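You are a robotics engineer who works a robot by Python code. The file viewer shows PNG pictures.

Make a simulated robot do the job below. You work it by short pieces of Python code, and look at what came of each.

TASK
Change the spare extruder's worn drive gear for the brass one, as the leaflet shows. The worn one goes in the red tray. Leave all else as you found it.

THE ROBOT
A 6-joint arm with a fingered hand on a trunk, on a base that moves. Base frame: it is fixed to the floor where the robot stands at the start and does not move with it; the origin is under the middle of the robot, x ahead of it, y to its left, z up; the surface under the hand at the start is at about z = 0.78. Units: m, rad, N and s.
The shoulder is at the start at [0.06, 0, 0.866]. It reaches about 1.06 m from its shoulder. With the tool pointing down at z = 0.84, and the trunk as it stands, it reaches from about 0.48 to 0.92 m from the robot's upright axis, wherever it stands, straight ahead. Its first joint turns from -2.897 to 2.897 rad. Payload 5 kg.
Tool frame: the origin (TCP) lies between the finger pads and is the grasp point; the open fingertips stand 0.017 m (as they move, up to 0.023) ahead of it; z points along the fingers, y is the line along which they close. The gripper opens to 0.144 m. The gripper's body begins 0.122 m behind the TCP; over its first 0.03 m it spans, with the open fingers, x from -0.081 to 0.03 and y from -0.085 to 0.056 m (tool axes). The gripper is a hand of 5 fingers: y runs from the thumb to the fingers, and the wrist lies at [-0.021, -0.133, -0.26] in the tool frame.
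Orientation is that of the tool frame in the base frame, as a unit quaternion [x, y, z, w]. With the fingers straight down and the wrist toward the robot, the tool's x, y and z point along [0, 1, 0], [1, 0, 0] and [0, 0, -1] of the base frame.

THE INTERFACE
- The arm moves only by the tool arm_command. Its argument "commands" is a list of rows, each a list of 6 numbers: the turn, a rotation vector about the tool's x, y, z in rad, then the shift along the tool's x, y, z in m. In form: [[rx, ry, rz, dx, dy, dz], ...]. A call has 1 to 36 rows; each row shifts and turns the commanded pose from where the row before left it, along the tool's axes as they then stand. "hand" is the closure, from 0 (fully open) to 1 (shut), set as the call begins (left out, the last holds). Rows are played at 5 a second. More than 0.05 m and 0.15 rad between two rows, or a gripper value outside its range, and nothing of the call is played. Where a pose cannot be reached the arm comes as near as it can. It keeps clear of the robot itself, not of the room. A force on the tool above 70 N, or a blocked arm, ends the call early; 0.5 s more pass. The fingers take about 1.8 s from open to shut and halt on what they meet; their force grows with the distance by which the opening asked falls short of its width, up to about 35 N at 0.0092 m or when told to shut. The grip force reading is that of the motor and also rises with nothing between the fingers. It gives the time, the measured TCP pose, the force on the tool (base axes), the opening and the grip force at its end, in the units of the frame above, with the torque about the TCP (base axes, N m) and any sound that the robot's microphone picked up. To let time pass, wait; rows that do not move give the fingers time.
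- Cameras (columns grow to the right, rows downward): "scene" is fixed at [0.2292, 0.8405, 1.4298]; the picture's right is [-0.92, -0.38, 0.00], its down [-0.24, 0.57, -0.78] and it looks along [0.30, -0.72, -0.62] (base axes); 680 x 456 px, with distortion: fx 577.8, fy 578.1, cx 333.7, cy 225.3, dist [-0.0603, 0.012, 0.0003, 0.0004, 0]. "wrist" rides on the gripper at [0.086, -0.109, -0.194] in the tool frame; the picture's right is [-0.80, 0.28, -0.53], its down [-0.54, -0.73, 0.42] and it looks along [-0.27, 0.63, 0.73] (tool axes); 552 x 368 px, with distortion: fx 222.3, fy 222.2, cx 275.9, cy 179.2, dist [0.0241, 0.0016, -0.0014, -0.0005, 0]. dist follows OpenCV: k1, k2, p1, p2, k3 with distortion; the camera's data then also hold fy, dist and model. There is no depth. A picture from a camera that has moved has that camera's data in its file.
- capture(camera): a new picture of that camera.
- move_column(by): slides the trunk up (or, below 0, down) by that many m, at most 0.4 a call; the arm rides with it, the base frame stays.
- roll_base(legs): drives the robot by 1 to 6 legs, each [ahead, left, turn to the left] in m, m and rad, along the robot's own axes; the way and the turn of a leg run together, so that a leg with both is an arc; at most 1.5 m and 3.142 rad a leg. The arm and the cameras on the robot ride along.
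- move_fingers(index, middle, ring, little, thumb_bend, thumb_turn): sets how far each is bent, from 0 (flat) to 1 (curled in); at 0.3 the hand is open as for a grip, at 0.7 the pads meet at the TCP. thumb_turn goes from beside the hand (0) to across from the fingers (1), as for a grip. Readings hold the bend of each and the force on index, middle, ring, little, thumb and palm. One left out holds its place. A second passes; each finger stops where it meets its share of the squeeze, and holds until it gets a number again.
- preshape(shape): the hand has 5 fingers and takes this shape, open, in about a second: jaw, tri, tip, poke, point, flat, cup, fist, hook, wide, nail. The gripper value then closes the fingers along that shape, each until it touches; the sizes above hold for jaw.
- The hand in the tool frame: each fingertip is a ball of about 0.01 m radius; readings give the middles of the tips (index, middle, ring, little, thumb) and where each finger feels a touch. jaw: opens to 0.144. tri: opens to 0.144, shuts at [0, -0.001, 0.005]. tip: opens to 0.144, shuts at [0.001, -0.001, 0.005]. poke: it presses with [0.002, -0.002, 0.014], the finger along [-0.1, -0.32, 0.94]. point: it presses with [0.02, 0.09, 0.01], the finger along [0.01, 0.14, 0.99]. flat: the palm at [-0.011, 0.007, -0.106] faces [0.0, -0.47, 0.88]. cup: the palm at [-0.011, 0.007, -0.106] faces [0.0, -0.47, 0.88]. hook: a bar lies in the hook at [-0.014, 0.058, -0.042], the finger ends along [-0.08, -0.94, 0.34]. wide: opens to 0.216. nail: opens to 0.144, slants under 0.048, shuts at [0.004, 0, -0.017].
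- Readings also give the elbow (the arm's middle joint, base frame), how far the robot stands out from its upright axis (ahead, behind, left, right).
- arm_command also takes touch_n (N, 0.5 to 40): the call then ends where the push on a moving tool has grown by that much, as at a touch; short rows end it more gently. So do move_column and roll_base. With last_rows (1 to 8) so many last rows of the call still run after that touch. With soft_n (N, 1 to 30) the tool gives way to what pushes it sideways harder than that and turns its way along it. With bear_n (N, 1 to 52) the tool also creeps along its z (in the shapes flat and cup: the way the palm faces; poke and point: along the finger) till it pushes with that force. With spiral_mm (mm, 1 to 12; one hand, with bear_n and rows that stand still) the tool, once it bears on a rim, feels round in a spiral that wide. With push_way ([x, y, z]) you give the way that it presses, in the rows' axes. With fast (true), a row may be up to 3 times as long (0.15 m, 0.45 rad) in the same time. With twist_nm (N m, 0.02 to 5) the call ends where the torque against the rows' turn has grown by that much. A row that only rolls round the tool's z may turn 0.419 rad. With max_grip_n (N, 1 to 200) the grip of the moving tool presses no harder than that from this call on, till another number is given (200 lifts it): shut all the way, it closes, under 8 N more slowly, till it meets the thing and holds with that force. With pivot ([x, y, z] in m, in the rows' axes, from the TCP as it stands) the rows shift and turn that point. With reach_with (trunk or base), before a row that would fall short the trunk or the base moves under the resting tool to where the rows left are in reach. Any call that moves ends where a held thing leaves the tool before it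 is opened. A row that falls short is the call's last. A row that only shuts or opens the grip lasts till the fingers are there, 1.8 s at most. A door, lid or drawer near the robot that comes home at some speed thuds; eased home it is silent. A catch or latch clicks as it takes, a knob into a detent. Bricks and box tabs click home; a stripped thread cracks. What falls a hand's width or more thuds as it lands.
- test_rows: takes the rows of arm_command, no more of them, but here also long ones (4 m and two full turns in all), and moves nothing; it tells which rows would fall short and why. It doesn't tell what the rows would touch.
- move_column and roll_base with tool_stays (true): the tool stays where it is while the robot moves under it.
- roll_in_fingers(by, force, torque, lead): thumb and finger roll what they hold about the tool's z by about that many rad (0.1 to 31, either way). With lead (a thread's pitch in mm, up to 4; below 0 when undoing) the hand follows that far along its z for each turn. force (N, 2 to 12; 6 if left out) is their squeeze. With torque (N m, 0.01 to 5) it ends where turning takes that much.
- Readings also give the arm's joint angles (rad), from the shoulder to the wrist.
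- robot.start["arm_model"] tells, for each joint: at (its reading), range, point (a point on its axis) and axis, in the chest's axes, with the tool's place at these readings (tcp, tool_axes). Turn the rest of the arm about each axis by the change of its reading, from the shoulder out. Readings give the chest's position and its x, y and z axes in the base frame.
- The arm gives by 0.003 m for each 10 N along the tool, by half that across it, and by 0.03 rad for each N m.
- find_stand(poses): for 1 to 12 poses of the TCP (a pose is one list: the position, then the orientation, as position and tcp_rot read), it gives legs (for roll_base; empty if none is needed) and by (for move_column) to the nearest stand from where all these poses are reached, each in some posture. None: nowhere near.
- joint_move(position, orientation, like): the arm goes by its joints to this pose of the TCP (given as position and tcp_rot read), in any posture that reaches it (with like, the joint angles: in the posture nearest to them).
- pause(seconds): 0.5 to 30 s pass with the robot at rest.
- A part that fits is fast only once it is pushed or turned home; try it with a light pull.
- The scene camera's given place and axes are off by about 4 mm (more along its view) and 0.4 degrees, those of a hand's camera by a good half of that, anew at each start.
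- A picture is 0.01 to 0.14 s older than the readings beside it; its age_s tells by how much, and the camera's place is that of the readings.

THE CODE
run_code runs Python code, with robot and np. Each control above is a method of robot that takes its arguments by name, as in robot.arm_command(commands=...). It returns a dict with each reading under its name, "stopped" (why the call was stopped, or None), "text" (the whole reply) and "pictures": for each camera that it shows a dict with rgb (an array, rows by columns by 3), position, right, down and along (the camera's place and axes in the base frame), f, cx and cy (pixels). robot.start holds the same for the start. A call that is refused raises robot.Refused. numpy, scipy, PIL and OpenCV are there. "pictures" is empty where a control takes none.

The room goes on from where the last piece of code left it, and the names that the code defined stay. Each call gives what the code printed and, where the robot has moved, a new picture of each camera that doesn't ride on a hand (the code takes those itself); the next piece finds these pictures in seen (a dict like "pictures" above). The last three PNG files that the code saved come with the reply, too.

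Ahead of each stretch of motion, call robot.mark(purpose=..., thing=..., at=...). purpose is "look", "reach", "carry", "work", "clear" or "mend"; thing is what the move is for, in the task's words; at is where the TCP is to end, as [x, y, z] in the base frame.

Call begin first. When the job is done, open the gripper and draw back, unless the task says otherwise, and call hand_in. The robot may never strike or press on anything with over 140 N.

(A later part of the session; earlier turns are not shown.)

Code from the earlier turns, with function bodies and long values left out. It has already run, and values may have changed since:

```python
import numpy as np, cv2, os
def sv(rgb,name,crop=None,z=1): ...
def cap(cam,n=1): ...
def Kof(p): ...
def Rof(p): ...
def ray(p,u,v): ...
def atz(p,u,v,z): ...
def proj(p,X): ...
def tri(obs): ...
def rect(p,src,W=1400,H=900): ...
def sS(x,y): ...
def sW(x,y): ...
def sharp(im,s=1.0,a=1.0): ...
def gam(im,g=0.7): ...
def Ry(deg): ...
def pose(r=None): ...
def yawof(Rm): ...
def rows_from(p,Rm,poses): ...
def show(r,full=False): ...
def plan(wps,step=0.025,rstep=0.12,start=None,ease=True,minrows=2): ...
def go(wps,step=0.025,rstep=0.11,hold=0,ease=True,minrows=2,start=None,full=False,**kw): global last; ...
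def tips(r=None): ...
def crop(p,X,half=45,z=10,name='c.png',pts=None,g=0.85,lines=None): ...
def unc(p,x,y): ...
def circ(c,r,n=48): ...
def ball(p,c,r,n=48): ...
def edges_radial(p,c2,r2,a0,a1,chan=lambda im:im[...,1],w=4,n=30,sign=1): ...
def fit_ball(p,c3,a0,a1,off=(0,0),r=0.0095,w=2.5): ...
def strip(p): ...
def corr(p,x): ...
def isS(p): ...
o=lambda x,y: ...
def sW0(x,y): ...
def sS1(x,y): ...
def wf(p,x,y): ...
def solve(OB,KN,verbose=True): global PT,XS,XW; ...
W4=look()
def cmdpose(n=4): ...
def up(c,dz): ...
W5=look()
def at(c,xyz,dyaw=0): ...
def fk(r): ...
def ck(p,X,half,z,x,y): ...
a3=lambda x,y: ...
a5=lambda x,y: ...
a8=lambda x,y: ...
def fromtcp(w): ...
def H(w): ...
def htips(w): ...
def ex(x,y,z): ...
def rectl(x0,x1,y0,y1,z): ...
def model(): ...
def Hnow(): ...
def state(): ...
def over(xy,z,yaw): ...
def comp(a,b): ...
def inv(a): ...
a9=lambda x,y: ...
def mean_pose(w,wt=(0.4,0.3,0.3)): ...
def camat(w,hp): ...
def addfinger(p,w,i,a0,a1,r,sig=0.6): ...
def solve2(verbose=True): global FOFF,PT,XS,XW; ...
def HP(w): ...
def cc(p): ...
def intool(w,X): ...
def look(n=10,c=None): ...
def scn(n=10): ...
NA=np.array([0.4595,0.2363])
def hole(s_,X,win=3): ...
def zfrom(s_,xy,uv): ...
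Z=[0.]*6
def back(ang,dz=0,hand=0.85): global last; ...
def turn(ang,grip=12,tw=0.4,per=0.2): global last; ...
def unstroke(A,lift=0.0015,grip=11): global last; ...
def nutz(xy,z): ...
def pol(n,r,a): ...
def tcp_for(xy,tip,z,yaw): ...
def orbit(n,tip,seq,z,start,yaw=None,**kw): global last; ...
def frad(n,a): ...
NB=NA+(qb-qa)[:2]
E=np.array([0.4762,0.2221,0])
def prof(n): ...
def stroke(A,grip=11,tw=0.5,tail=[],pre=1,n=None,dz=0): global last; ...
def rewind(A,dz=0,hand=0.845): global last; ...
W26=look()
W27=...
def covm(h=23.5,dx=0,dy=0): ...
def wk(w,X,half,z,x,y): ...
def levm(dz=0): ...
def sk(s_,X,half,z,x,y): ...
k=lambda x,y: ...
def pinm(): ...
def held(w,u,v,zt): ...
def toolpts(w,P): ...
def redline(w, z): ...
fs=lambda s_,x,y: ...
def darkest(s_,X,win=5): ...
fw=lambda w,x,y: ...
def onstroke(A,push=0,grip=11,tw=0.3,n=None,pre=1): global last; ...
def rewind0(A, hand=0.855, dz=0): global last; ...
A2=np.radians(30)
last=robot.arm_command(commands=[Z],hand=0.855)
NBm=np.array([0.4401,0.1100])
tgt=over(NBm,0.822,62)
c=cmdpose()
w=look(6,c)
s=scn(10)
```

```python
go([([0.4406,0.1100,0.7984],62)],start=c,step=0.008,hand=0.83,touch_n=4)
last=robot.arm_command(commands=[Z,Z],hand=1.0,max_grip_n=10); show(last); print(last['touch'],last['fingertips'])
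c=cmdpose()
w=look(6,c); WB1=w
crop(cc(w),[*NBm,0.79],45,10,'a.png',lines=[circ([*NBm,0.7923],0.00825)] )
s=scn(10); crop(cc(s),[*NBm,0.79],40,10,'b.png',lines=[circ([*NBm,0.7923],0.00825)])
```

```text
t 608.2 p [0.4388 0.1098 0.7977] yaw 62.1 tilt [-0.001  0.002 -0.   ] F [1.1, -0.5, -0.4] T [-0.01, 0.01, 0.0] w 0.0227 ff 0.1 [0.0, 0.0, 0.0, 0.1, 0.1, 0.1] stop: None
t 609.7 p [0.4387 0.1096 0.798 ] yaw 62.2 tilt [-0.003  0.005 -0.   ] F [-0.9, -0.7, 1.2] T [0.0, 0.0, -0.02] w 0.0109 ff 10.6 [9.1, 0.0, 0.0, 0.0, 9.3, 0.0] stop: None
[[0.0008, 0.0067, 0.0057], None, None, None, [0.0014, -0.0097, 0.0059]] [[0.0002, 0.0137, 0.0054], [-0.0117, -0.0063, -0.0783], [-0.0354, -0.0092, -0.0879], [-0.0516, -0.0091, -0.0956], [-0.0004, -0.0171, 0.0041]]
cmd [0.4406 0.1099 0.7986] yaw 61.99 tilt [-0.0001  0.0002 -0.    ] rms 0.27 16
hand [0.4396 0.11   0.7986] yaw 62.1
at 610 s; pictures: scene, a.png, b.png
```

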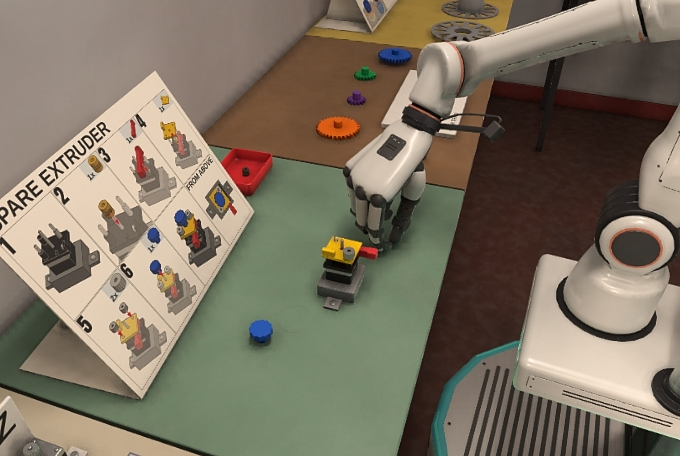

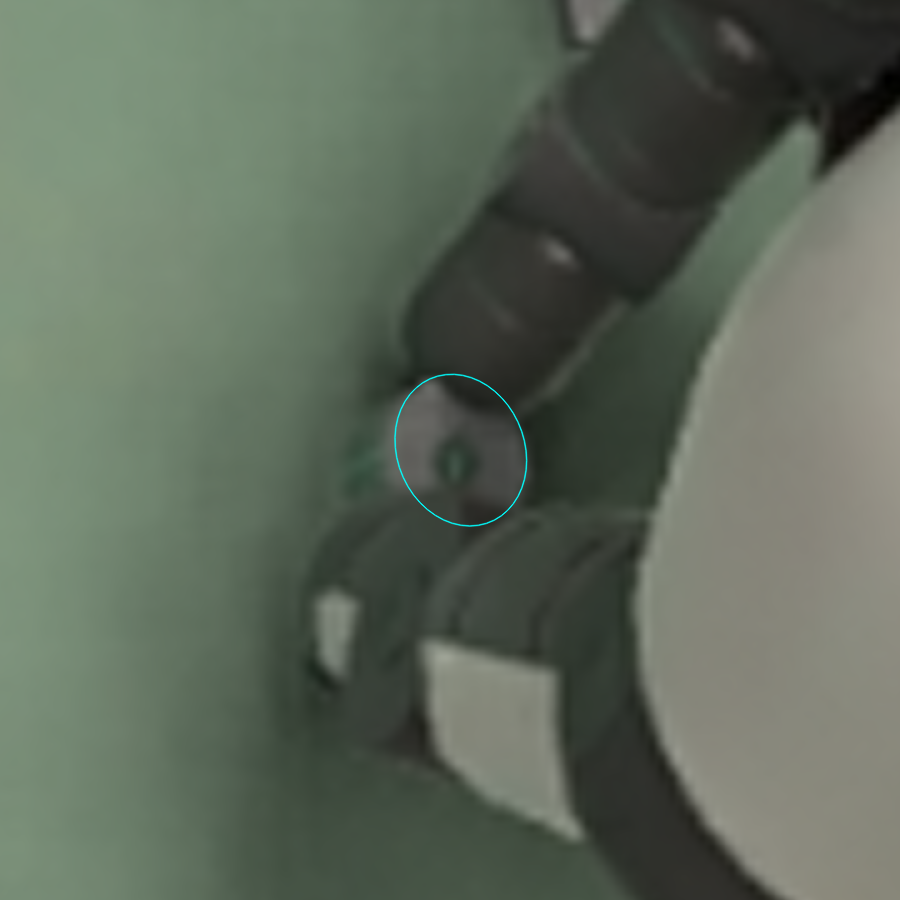

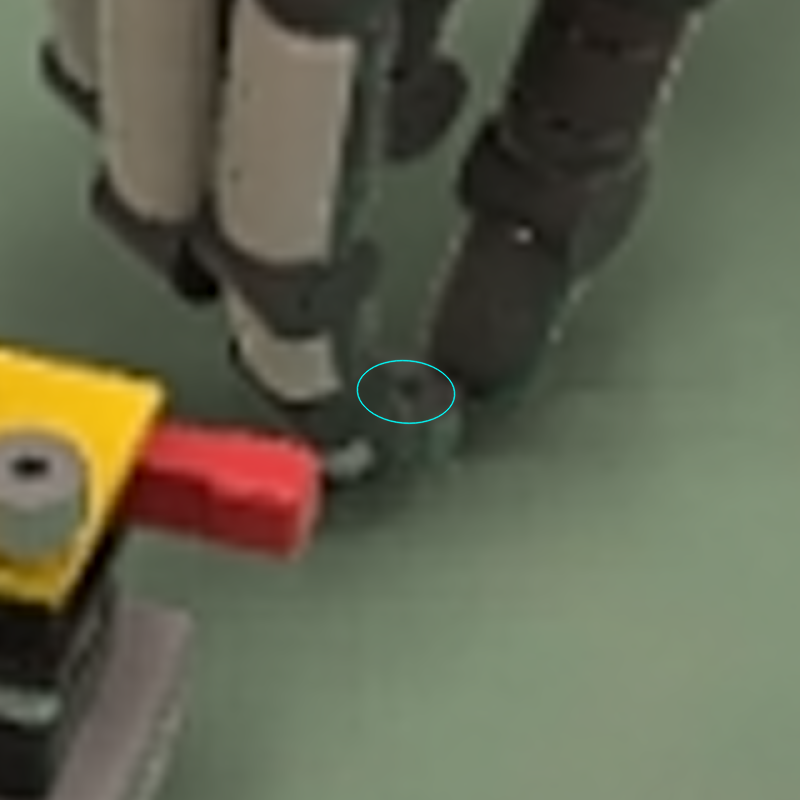

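```python
for n in ['W24','W25','W26','W27','W28']:
    if n in globals():
        w_=globals()[n]; print(n,w_['c'][0],'%.2f'%yawof(w_['c'][1]),w_['r']['time_s'],w_['r']['width'],HP(w_)[0])
crop(cc(W26),[*NB,0.872],45,10,'a.png'); crop(cc(W27),[*NB,0.875],45,10,'b.png')
```

```text
W24 [0.4929 0.208  0.8756] -1.99 197.0 0.0221 [0.4936 0.2079 0.8753]
W25 [0.4928 0.208  0.8759] -1.96 211.1 0.0239 [0.4926 0.208  0.8757]
W26 [0.4929 0.2079 0.8801] 97.75 300.3 0.0122 [0.4926 0.2084 0.8803]
W27 [0.4929 0.2079 0.8965] 97.75 301.9 0.0122 [0.4933 0.2079 0.897 ]
W28 [0.44   0.1101 0.7976] 61.99 307.5 0.0123 [0.4399 0.1104 0.798 ]
at 610 s; pictures: a.png, b.png
```

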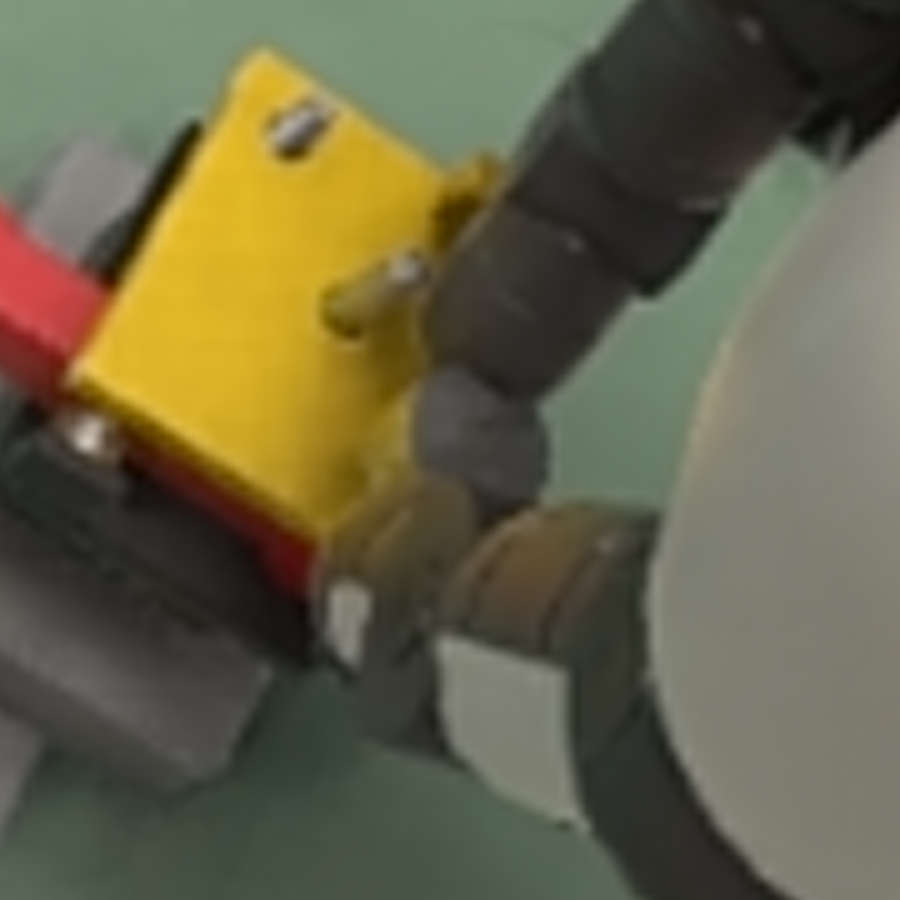

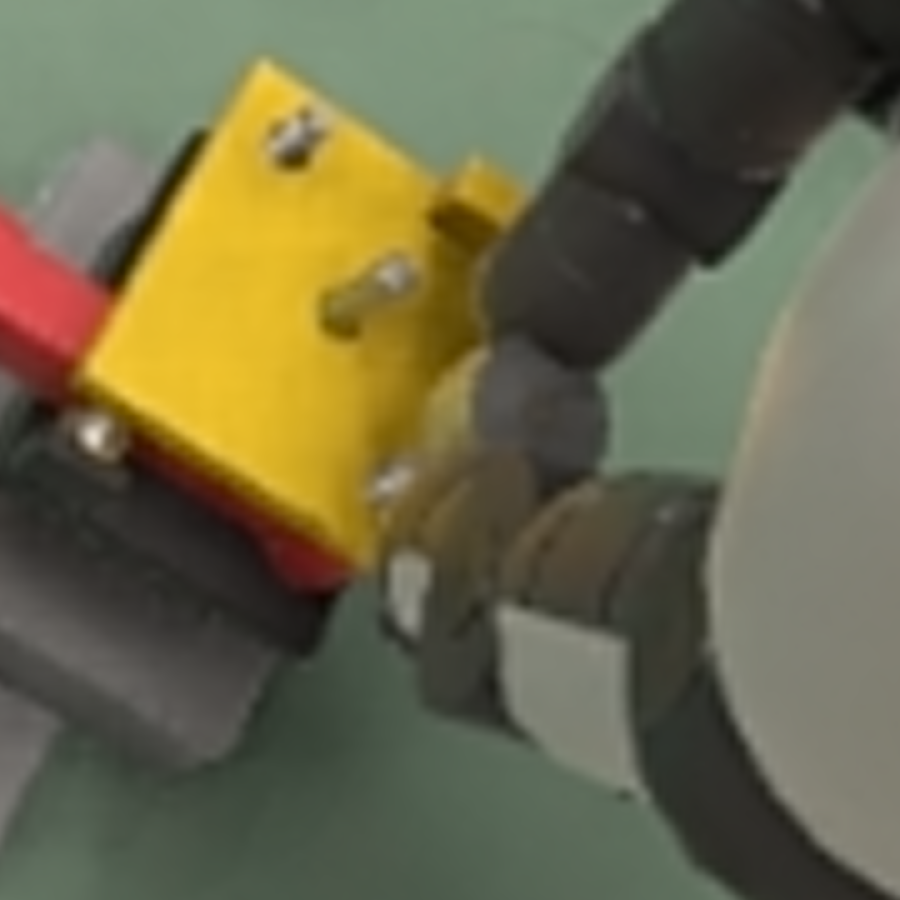

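```python
robot.mark(purpose='carry',thing='far thumb nut',at=[0.4929,0.2079,0.880])
go([([0.4406,0.110,0.83],62),([0.448,0.122,0.885],68),([0.478,0.178,0.908],88),([0.4925,0.2068,0.903],97),([0.4929,0.2079,0.8965],97.75)],start=c,step=0.018)
c=cmdpose()
w=look(8,c); WB2=w
a=crop(cc(w),[*NB,0.875],45,10,'a.png')
s=scn(10); SB2=s
crop(cc(s),[*NB,0.875],30,14,'b.png',lines=[circ([*NB,0.8902],0.00825),circ([*NB,0.866],0.0025)])
print(last['touch'],last['fingertips'])
```

```text
t 613.0 p [0.4952 0.209  0.8972] yaw 97.7 tilt [ 0.002 -0.002 -0.   ] F [0.5, -0.1, -0.1] T [0.0, 0.01, 0.01] w 0.0108 ff 10.5 [8.9, 0.0, 0.0, 0.0, 8.6, 0.1] stop: None
cmd [0.493  0.2079 0.8967] yaw 97.75 tilt [0.0001 0.0002 0.    ] rms 0.28 16
hand [0.4944 0.2081 0.8972] yaw 97.7
[[0.0015, 0.0067, 0.0069], None, None, None, [0.001, -0.0101, 0.0074]] [[0.0002, 0.0137, 0.0054], [-0.0118, -0.0027, -0.0826], [-0.0355, -0.0057, -0.0939], [-0.0521, -0.0072, -0.1001], [-0.0004, -0.0171, 0.0041]]
at 613 s; pictures: scene, a.png, b.png
```

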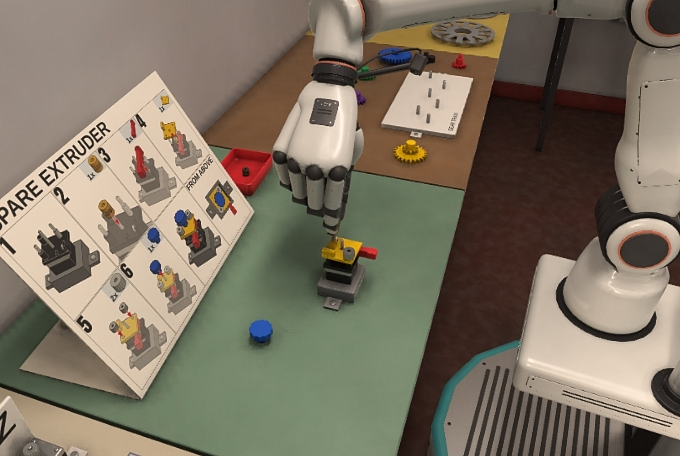

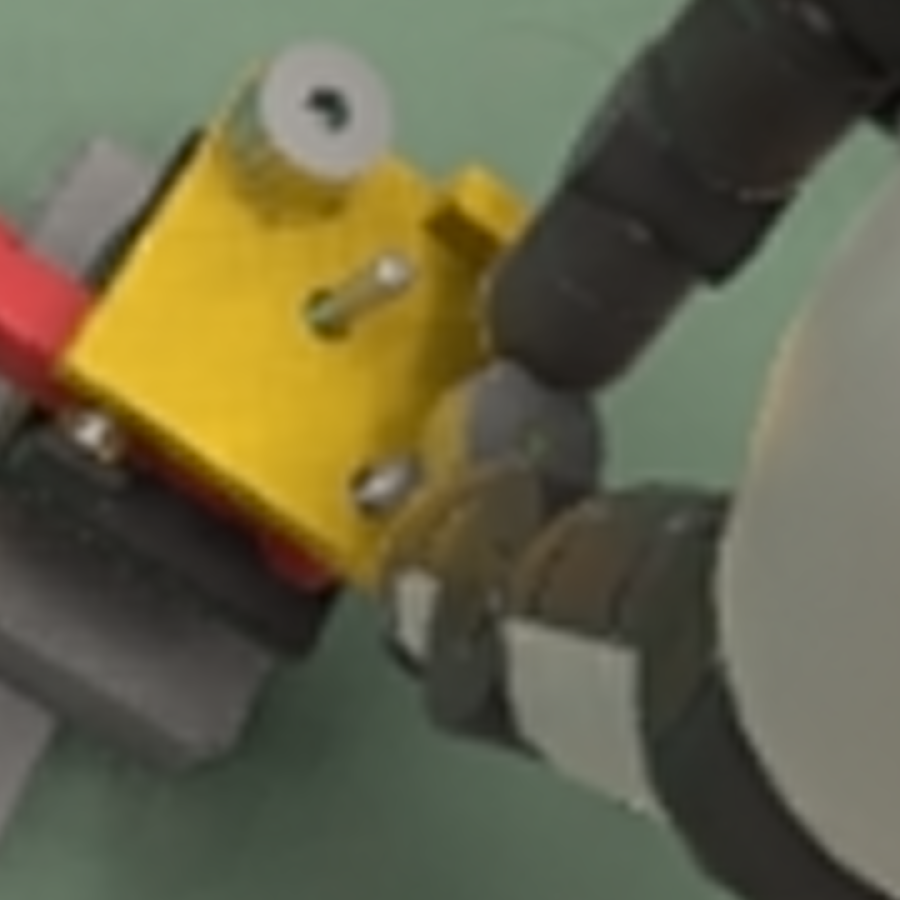

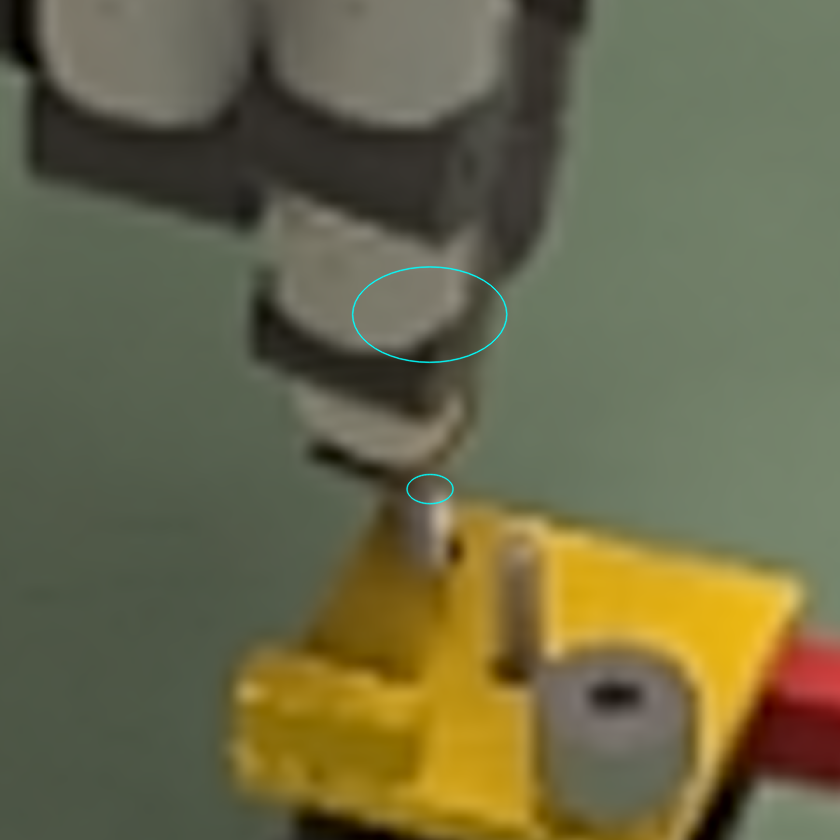

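```python
def tp(w,x,y,zt,X=[*NB,0.875]):
    q,u,v=wk(w,X,45,10,x,y); return held(w,u,v,zt)
for nm,w_,nut,stud,shaft in [('W27',W27,(540,412),(398,480),(398,273)),('now',WB2,(535,438),(392,480),(392,271))]:
    h=HP(w_)
    n_=tp(w_,*nut,0.0063); s_=tp(w_,*stud,h[0][2]-0.866); sh=tp(w_,*shaft,h[0][2]-0.8748)
    print(nm,'nut',n_*1000,'stud',s_*1000,'diff',(n_-s_)[:2]*1000,'world stud',h[0]+h[1].apply(s_),'shaft',h[0]+h[1].apply(sh),'nut',h[0]+h[1].apply(n_))
h=HP(WB2)
def tcirc(w,ctr,r):
    h=HP(w); return h[0]+h[1].apply(circ(ctr,r))
n_=tp(WB2,535,438,0.0063)
crop(cc(WB2),[*NB,0.88],22,20,'a.png',lines=[tcirc(WB2,n_,0.00825),tcirc(WB2,n_+[0,0,0.012],0.00825),circ([*NB,0.866],0.0025),circ([*NB,0.8578],0.0025)],g=0.7)
crop(cc(WB2),[*NB,0.88],22,20,'b.png',g=0.7)
crop(cc(W27),[*NB,0.88],22,20,'c.png',g=0.7)
```

```text
W27 nut [-1.1933  1.4988  6.3   ] stud [ 2.1224 -2.0635 30.9924] diff [-3.3157  3.5623] world stud [0.4915 0.2056 0.866 ] shaft [0.4766 0.2218 0.8748] nut [0.4943 0.2096 0.8907]
now nut [-0.1629 -1.0685  6.3   ] stud [ 4.3279 -1.8966 31.1865] diff [-4.4909  0.8281] world stud [0.4904 0.2056 0.866 ] shaft [0.4753 0.2219 0.8748] nut [0.4947 0.207  0.8909]
at 613 s; pictures: a.png, b.png, c.png
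```

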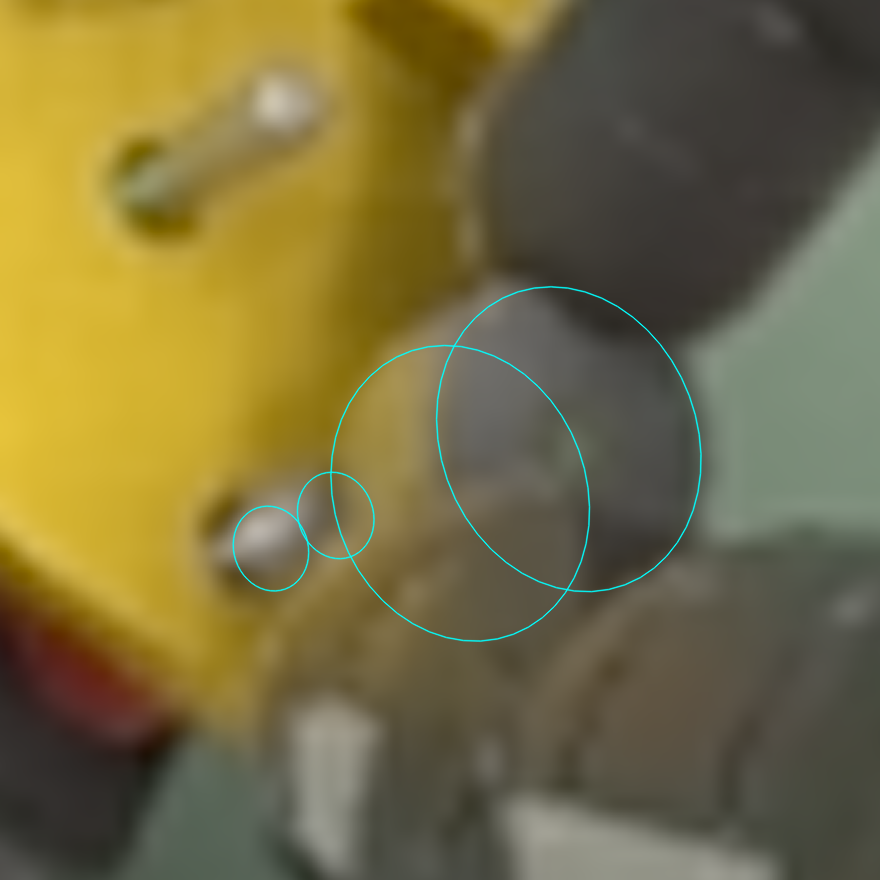

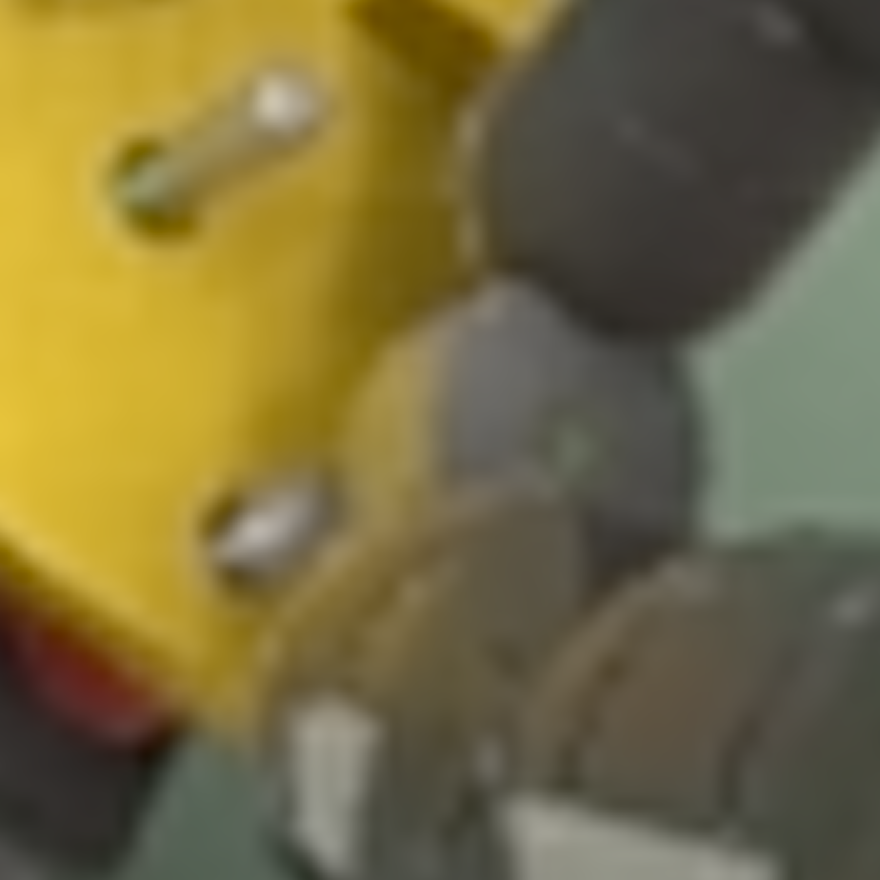

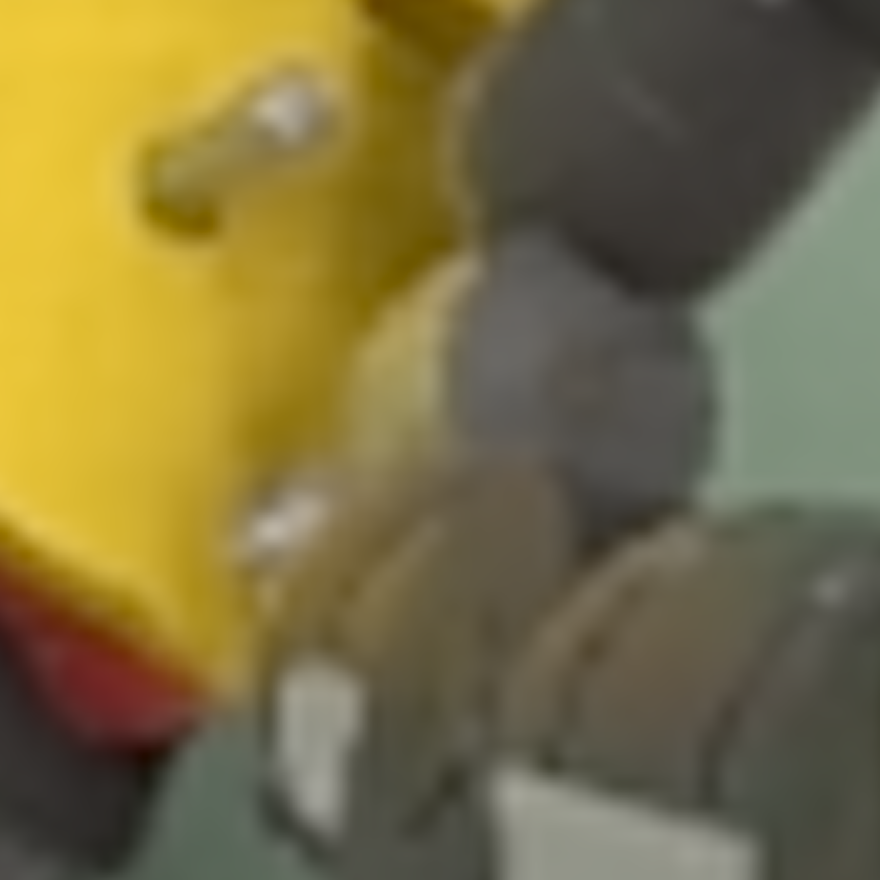

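```python
go([([0.4920,0.2086,0.8868],97.75)],start=c,step=0.004)
c=cmdpose()
w=look(8,c); WB3=w
h=HP(w)
n_=tp(WB2,535,438,0.0063)
crop(cc(w),[*NB,0.875],26,17,'a.png',lines=[tcirc(w,n_,0.00825),tcirc(w,n_+[0,0,0.012],0.00825),circ([*NB,0.866],0.0025),circ([*NB,0.8578],0.0025),circ([*E[:2],0.8748],0.0025)],g=0.7)
crop(cc(w),[*NB,0.875],45,10,'b.png',pts=[[*E[:2],0.8748],[*NA,0.8699]],g=0.7)
print(h[0]+h[1].apply(n_))
```

```text
t 614.1 p [0.4928 0.209  0.8864] yaw 97.5 tilt [ 0.  0. -0.] F [-0.2, 0.1, -0.9] T [-0.01, -0.03, 0.0] w 0.0108 ff 9.7 [9.0, 0.0, 0.0, 0.0, 8.5, 0.1] stop: None
cmd [0.4919 0.2087 0.8868] yaw 97.76 tilt [-0.      0.0001 -0.    ] rms 0.27 16
hand [0.4922 0.2089 0.8865] yaw 97.7
[0.4925 0.2079 0.8802]
at 614 s; pictures: scene, a.png, b.png
```

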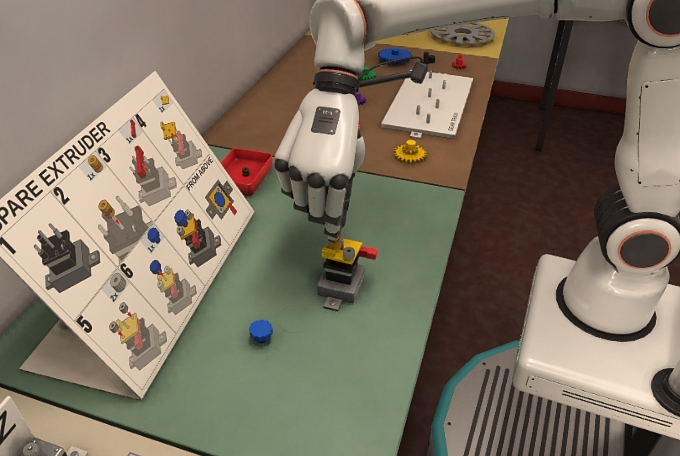

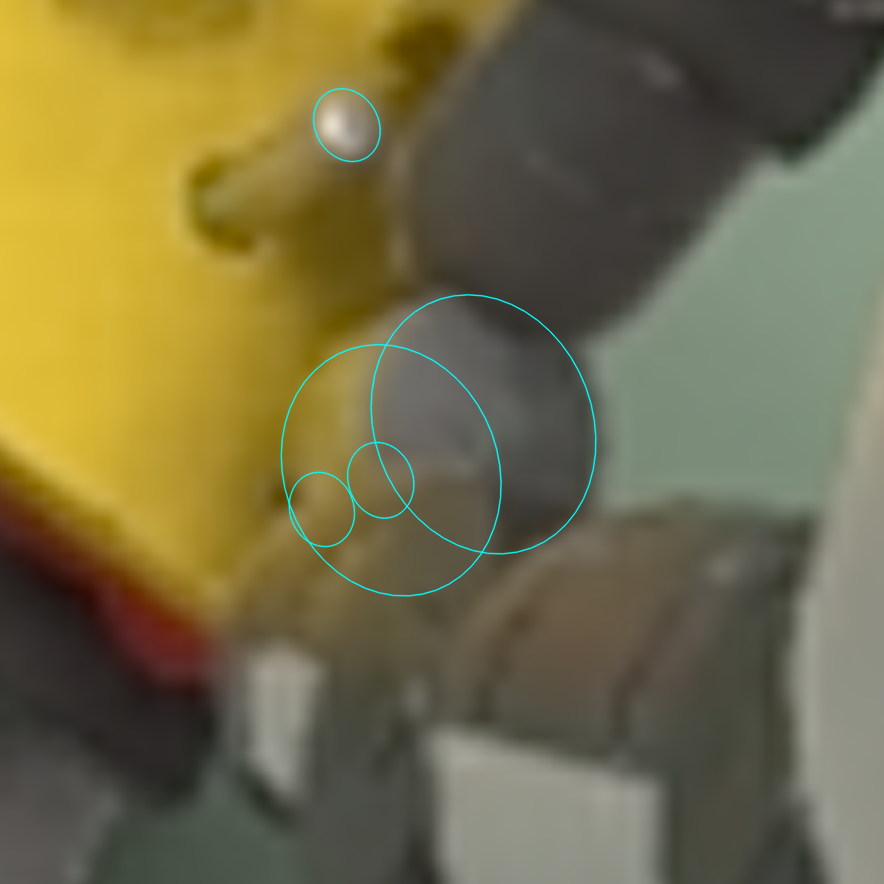

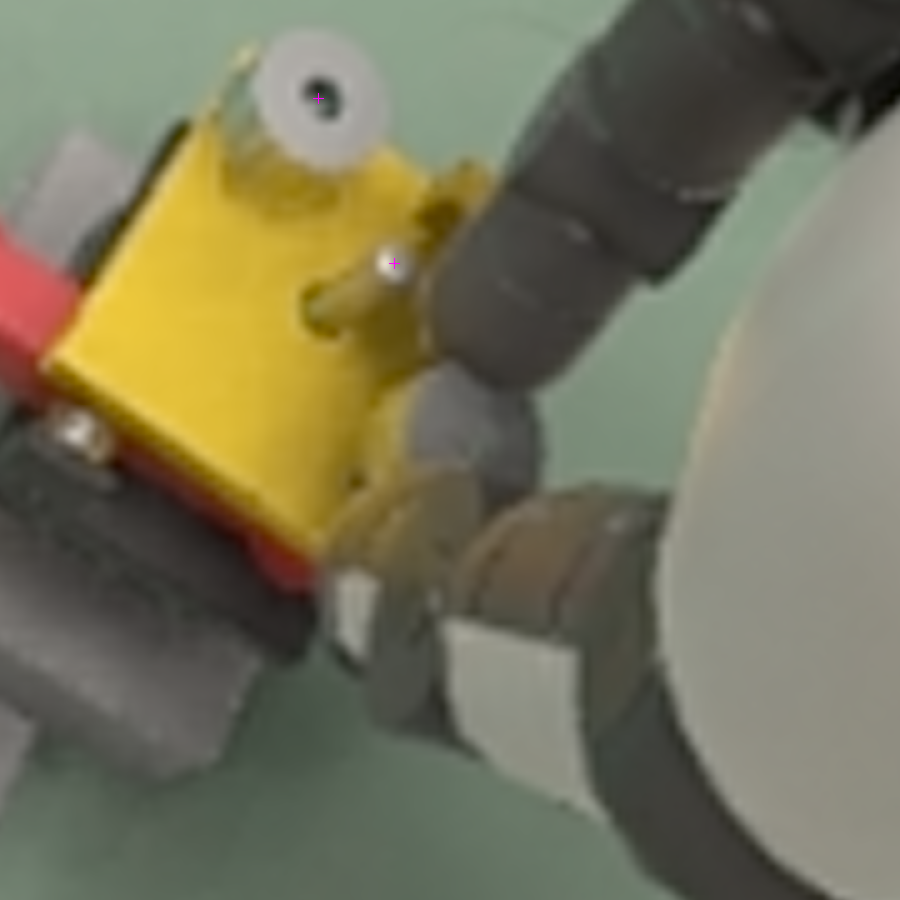

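```python
go([([0.4922,0.2086,0.8845],97.75),([0.4923,0.2086,0.8785],97.75)],start=c,step=0.0012,ease=False,touch_n=2.5)
c=cmdpose()
w=look(8,c); WB4=w
h=HP(w)
crop(cc(w),[*NB,0.872],45,10,'a.png',lines=[tcirc(w,n_,0.00825)],pts=[[*E[:2],0.8748],[*NA,0.8699],[*NB,0.8732]],g=0.7)
print(h[0]+h[1].apply(n_),last['touch'])
```

```text
t 615.8 p [0.4936 0.2085 0.8803] yaw 97.5 tilt [ 0.  0. -0.] F [-0.5, 0.2, 1.0] T [0.0, -0.01, -0.02] w 0.0108 ff 10.0 [10.2, 0.0, 0.1, 0.0, 10.0, 0.1] stop: None
cmd [0.4922 0.2086 0.8784] yaw 97.74 tilt [-0.0001  0.0001 -0.    ] rms 0.25 16
hand [0.493  0.2089 0.8795] yaw 97.6
[0.4933 0.2079 0.8732] [[0.0006, 0.007, 0.0066], None, None, None, [0.0008, -0.0086, 0.0065]]
at 616 s; pictures: scene, a.png
```

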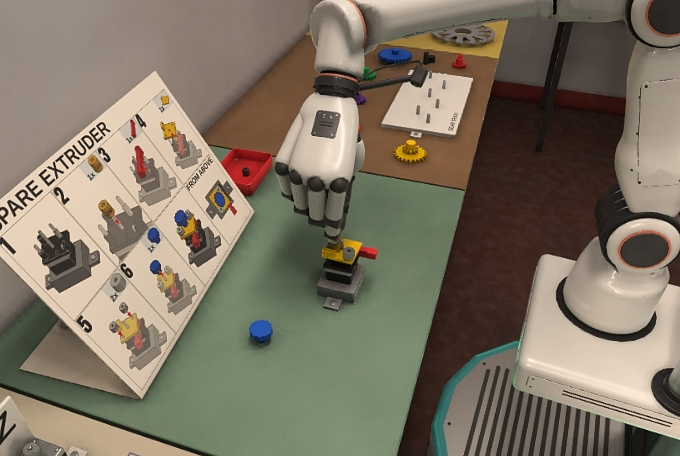

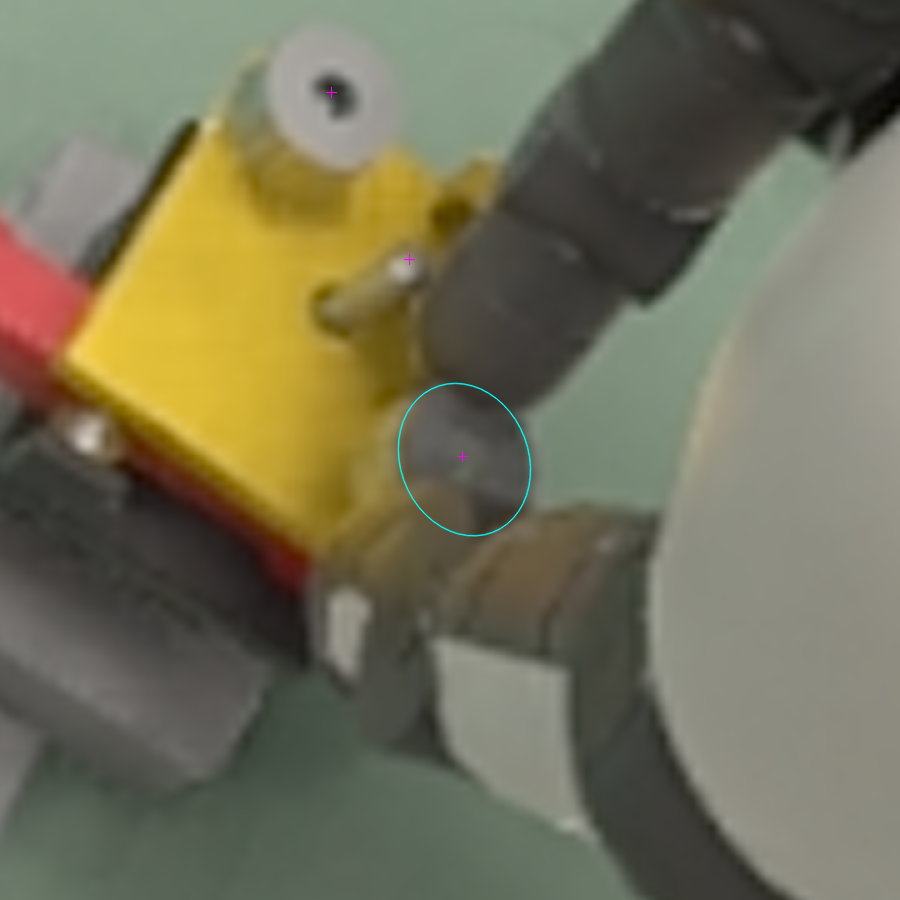

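```python
robot.mark(purpose='work',thing='far thumb nut',at=[0.4929,0.2079,0.878])
def ov2(yaw,z): 
    p=np.array([NB[0],NB[1],z])-Ry(yaw).apply([n_[0],n_[1],0])*0.8; return p
go([(ov2(73,0.8780),73),(ov2(48,0.8778),48),(ov2(23,0.8777),23),(ov2(-2,0.8776),-2)],start=c,rstep=0.115,twist_nm=0.2)
print(last['touch'],last.get('heard'))
last=robot.arm_command(commands=[Z],hand=0.845); show(last)
zg=nutz(NB,0.8730)
c=cmdpose()
s=scn(10); crop(cc(s),[*NB,0.87],30,14,'b.png',lines=[circ([*NB,0.8732],0.00825)])
```

```text
t 620.1 p [0.4939 0.2076 0.8777] yaw -2.1 tilt [ 0.006 -0.006  0.   ] F [0.1, -0.2, 4.4] T [0.03, 0.02, 0.03] w 0.0116 ff 10.0 [10.8, 0.1, 0.0, 0.0, 10.7, 0.1] stop: None
[[0.0017, 0.0077, 0.0064], None, None, None, [0.0012, -0.0092, 0.0047]] None
t 621.6 p [0.4919 0.2082 0.8781] yaw -1.9 tilt [0. 0. 0.] F [-0.6, 0.1, 0.6] T [-0.04, -0.02, 0.03] w 0.0226 ff 0.0 [0.1, 0.1, 0.0, 0.0, 0.1, 0.0] stop: None
   nut [334.8282 231.8083] 0.87311
cmd [0.4935 0.2078 0.8775] yaw -2.00 tilt [ 0.0002  0.0002 -0.    ] rms 0.27 16
at 622 s; pictures: scene, b.png
```

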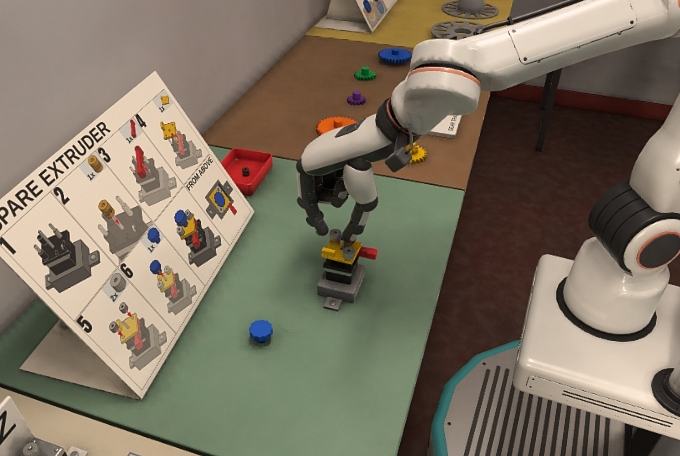

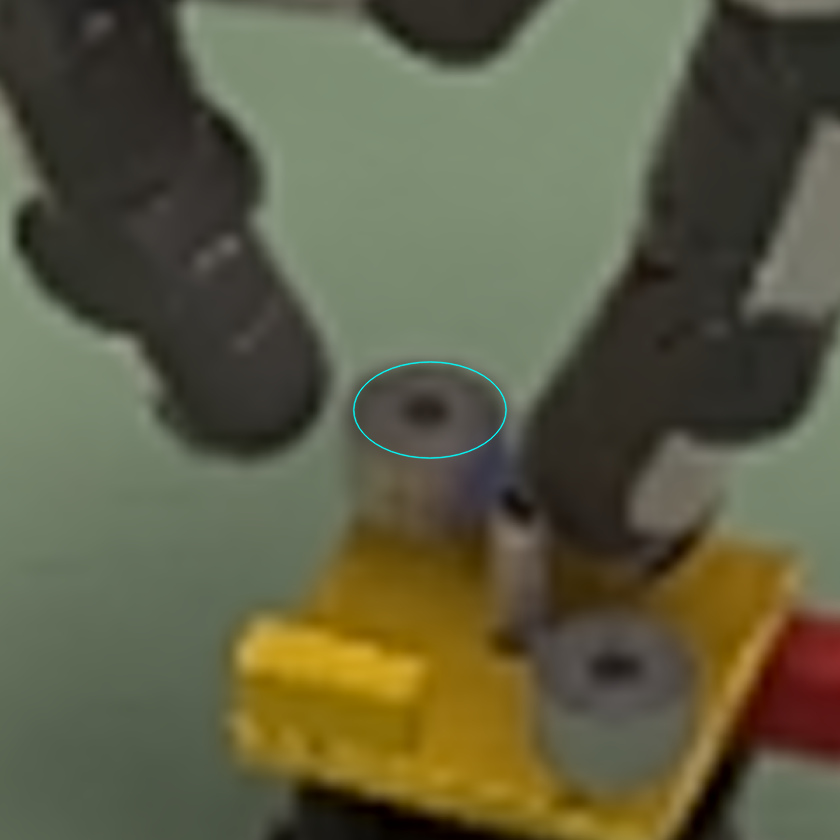

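```python
B=np.radians(99.75)
def rewindB(dxyz=(0,0,0),hand=0.845,pre=1):
    global last
    n=int(np.ceil(B/0.26)); rows=[[0,0,float(-B*x),0,0,0] for x in prof(n)]
    if any(dxyz):
        a=-min(0.14,abs(rows[0][2])); rows[1][2]+=rows[0][2]-a; rows[0]=[0,0,float(a),*[float(x) for x in dxyz]]
    last=robot.arm_command(commands=[Z]*pre+rows,hand=hand)
    if last['stopped']: print('rewind',last['stopped'])
d=c[1].inv().apply(np.array([*NB,0.8785])-c[0])
rewindB(d,pre=0); onstroke(B,push=0.0012,tw=0.2)
for i in range(2):
    rewindB((0,0,-0.0010)); onstroke(B,push=0.0012,tw=0.2)
    if last['stopped']: break
last=robot.arm_command(commands=[Z],hand=0.845); show(last)
zg=nutz(NB,0.8726); c=cmdpose()
```

```text
t 627.2 F [1.6, 0.1, 0.9] T [0.0, -0.1, 0.02] w 0.0072 yaw -2 [[0.0026, 0.0079, 0.0074], [0.0012, -0.0091, 0.0044]] None None
t 633.8 F [0.9, -0.9, 1.4] T [0.0, -0.03, 0.04] w 0.0116 yaw -2 [[0.0007, 0.0085, 0.0065], [-0.0001, -0.0092, 0.0053]] None None
t 640.4 F [3.4, -0.7, 0.8] T [-0.08, -0.01, 0.03] w 0.0157 yaw -2 [[-0.0002, 0.0079, 0.0045], [0.0003, -0.0091, 0.0045]] None None
t 641.5 p [0.4932 0.2077 0.8771] yaw -2.1 tilt [0.    0.003 0.   ] F [0.7, 0.1, -0.3] T [-0.03, -0.01, 0.0] w 0.0234 ff 0.1 [0.1, 0.1, 0.1, 0.0, 0.0, 0.0] stop: None
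   nut [334.6991 232.2512] 0.87224
cmd [0.4929 0.2078 0.8769] yaw -1.97 tilt [ 0.0001 -0.0001  0.    ] rms 0.27 16
at 642 s; pictures: scene
```

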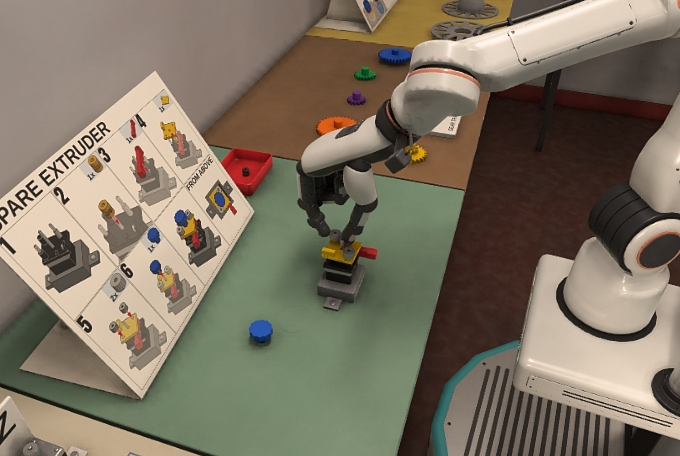

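```python
for i in range(8):
    rewindB((0,0,0.00025) if i<4 else (0,0,0),pre=(0 if i==0 else 1)); onstroke(B,tw=0.18)
    if last['stopped'] or last['torque'][2]>0.09: break
else:
    last=robot.arm_command(commands=[Z],hand=0.845); show(last)
    zg=nutz(NB,0.8705); c=cmdpose()
print(i)
```

```text
t 646.6 F [2.0, 0.0, -0.3] T [0.02, -0.08, 0.0] w 0.0125 yaw -2 [[0.0013, 0.0083, 0.006], [-0.0001, -0.0075, 0.0041]] None None
t 653.0 F [-0.3, 1.4, 0.9] T [0.0, -0.02, 0.04] w 0.011 yaw -2 [[0.0017, 0.0083, 0.0062], [-0.0014, -0.0087, 0.0037]] None None
t 659.6 F [2.8, -0.9, 0.0] T [-0.02, -0.02, 0.02] w 0.0102 yaw -2 [[0.0011, 0.0078, 0.0051], [-0.0011, -0.0078, 0.0038]] None None
t 666.2 F [1.7, -0.4, -1.0] T [0.02, -0.02, -0.03] w 0.0107 yaw -2 [[0.0008, 0.0079, 0.0064], [-0.0017, -0.0074, 0.0042]] None None
t 673.0 F [1.9, -0.3, 0.6] T [0.01, -0.02, 0.0] w 0.0128 yaw -2 [[0.0009, 0.0085, 0.0061], [-0.0005, -0.0082, 0.0034]] None None
t 679.2 F [2.8, -0.9, -0.6] T [-0.02, -0.02, 0.01] w 0.0105 yaw -2 [[0.0003, 0.0082, 0.0056], [-0.0001, -0.009, 0.0053]] None None
t 685.6 F [1.6, -0.4, 1.0] T [0.0, -0.02, -0.02] w 0.0148 yaw -2 [[0.0011, 0.0081, 0.0048], [-0.0001, -0.008, 0.0039]] None None
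t 692.1 F [2.5, -0.9, -0.4] T [0.0, -0.02, 0.01] w 0.0098 yaw -2 [[0.0011, 0.008, 0.0065], [-0.0004, -0.0087, 0.0048]] None None
t 693.6 p [0.4924 0.2067 0.8769] yaw -1.9 tilt [-0.004  0.001  0.   ] F [-0.3, -0.6, -0.5] T [0.0, 0.02, 0.02] w 0.024 ff 0.1 [0.1, 0.0, 0.0, 0.0, 0.0, 0.1] stop: None
   nut [334.8492 233.0429] 0.87069
cmd [0.4929 0.2078 0.876 ] yaw -1.97 tilt [ 0.0001 -0.0001  0.    ] rms 0.27 16
7
at 694 s; pictures: scene
```

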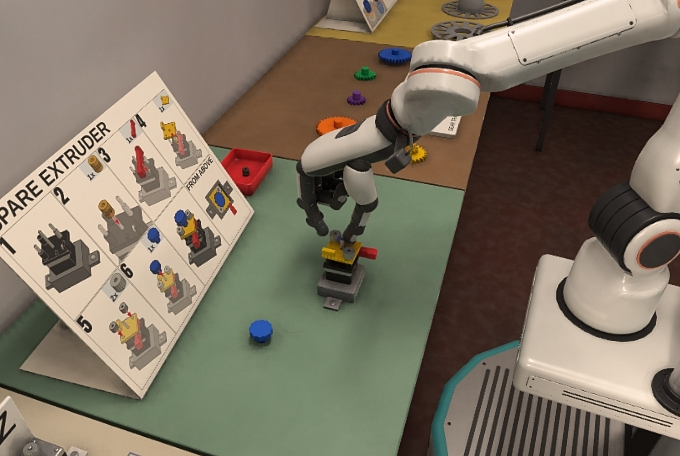

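```python
for i in range(5):
    rewindB(pre=(0 if i==0 else 1)); onstroke(B,tw=0.16)
    if last['stopped'] or last['torque'][2]>0.09: break
print(i); print(last['text'])
```

```text
t 699.1 F [3.0, -1.1, 0.4] T [-0.03, -0.02, 0.0] w 0.0135 yaw -2 [[0.0019, 0.0071, 0.0061], [0.0003, -0.0074, 0.0059]] None None
t 705.5 F [1.5, -0.7, -0.2] T [-0.04, -0.05, 0.02] w 0.0134 yaw -2 [[0.0011, 0.0074, 0.0062], [-0.0003, -0.009, 0.0042]] None None
t 712.0 F [2.6, 0.5, -0.8] T [0.02, 0.0, -0.01] w 0.0087 yaw -2 [[0.0007, 0.0092, 0.0061], [0.0007, -0.0077, 0.0051]] None None
t 718.4 F [-1.3, -2.5, -0.9] T [-0.02, 0.01, -0.03] w 0.0122 yaw -2 [[0.0015, 0.0077, 0.005], [-0.0012, -0.008, 0.0053]] None None
t 724.9 F [-0.5, 2.2, 1.7] T [-0.01, 0.02, 0.16] w 0.0107 yaw -2 [[0.0004, 0.009, 0.0065], [0.0001, -0.0086, 0.0055]] None None
4
time_s: 724.9
position: [0.4936, 0.2081, 0.8765]
tcp_rot: [0.717, 0.697, 0.0, 0.002]
contact_force: [-0.5, 2.2, 1.7]
torque: [-0.01, 0.02, 0.16]
width: 0.0107
finger_force: 11.2
shape: tip
bend: [0.66, 1.0, 1.0, 1.0, 0.67, 1.0]
finger forces: [12.2, 0.0, 0.0, 0.0, 12.4, 0.0]
fingertips: [[0.0018, 0.015, 0.006], [-0.0123, -0.0033, -0.083], [-0.0355, -0.0059, -0.093], [-0.0523, -0.0076, -0.0996], [-0.003, -0.0172, 0.0038]]
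touch: [[0.0004, 0.009, 0.0065], -, -, -, [0.0001, -0.0086, 0.0055]]
joint angles: [-0.565, -0.253, 0.0, 2.117, -0.742, 0.909, 0.625]
elbow: [0.0173, -0.0288, 1.2152]
joints allow a turn about the tool's z of: [3.491, -2.443]
trunk travel left (down, up): [-0.275, 0.315]
robot x, y, heading: [-0.0011, 0.0001, 0.002]
stands out: [0.554, 0.319, 0.319, 0.319]
chest position: [0.0012, 0.0002, 0.8657]
chest axes: [[1.0, 0.0, -0.0002], [0.0, 1.0, -0.0009], [0.0002, 0.0009, 1.0]]
at 725 s; pictures: scene
```

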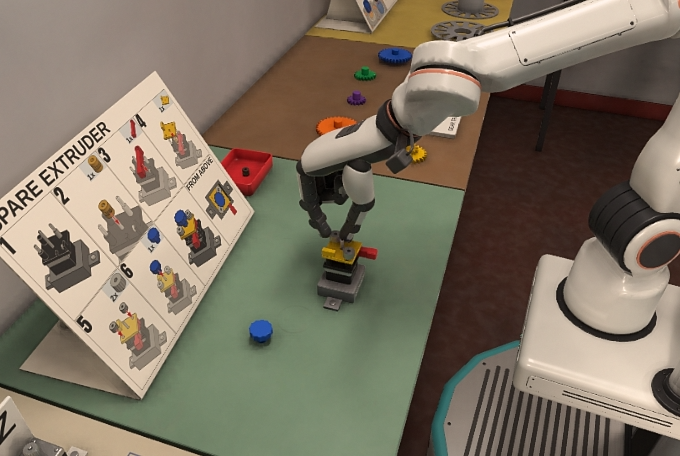

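```python
rewind(-A2,hand=0.845); show(last)
onstroke(A2,tw=0.15,n=5); print(last['fingertips'])
robot.mark(purpose='clear',thing='far thumb nut',at=[0.4929,0.2079,0.905])
last=robot.arm_command(commands=[Z],hand=0.845); show(last)
zg=nutz(NB,0.8699); zg=nutz(NA,0.8699); c=cmdpose()
crop(cc(W4),[*E[:2],0.88],60,7,'a.png'); crop(cc(W5),[*E[:2],0.88],60,7,'b.png')
s=scn(10); KN=np.array([0.540,0.3698]); crop(cc(s),[*KN,0.795],30,12,'c.png')
for n in ['W3','W4','W5','W6','W7']:
    if n in globals():
        w_=globals()[n]; print(n,w_.get('c',[None])[0],w_['r']['time_s'] if 'r' in w_ else None,w_['r']['width'] if 'r' in w_ else None,w_['r'].get('shape') if 'r' in w_ else None, w_['r'].get('touch') if 'r' in w_ else None)
```

```text
t 727.1 p [0.4934 0.2076 0.8762] yaw 28.2 tilt [-0.002  0.004  0.   ] F [0.4, 0.5, -0.4] T [0.01, 0.03, 0.02] w 0.0216 ff 0.1 [0.1, 0.0, 0.1, 0.0, 0.0, 0.0] stop: None
t 729.3 F [2.8, 2.8, 0.3] T [0.02, 0.04, 0.15] w 0.0123 yaw -2 [[-0.0014, 0.0082, 0.0059], [-0.0004, -0.0098, 0.0057]] None None
[[0.0006, 0.015, 0.0056], [-0.0124, -0.0026, -0.083], [-0.0352, -0.0068, -0.0927], [-0.0515, -0.007, -0.0998], [-0.004, -0.0169, 0.0027]]
t 731.6 p [0.4938 0.2086 0.8761] yaw -1.8 tilt [-0.003  0.003  0.   ] F [0.7, 0.2, 0.0] T [0.01, 0.0, 0.02] w 0.0238 ff 0.0 [0.0, 0.2, 0.0, 0.0, 0.1, 0.0] stop: None
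   nut [334.9975 233.4834] 0.86983
   nut [348.3915 250.1649] 0.87015
cmd [0.4929 0.2078 0.876 ] yaw -1.99 tilt [ 0.0001 -0.0001  0.    ] rms 0.27 16
W3 [0.4761 0.2232 0.8854] 5.6 0.0453 tip None
W4 [0.4761 0.2232 0.8854] 7.7 0.0293 tip [[0.0007, 0.0178, 0.006], None, None, None, [-0.0012, -0.0159, 0.0031]]
W5 [0.4761 0.2232 0.9134] 9.6 0.0285 tip [[0.0003, 0.0173, 0.0062], None, None, None, [-0.0011, -0.0159, 0.0043]]
W6 [0.5399 0.3699 0.8036] 14.9 0.029 tip [[0.0012, 0.0173, 0.0048], None, None, None, [-0.0013, -0.0163, 0.0042]]
W7 [0.5399 0.3699 0.8036] 16.6 0.0434 tip None
at 732 s; pictures: scene, a.png, b.png, c.png
```

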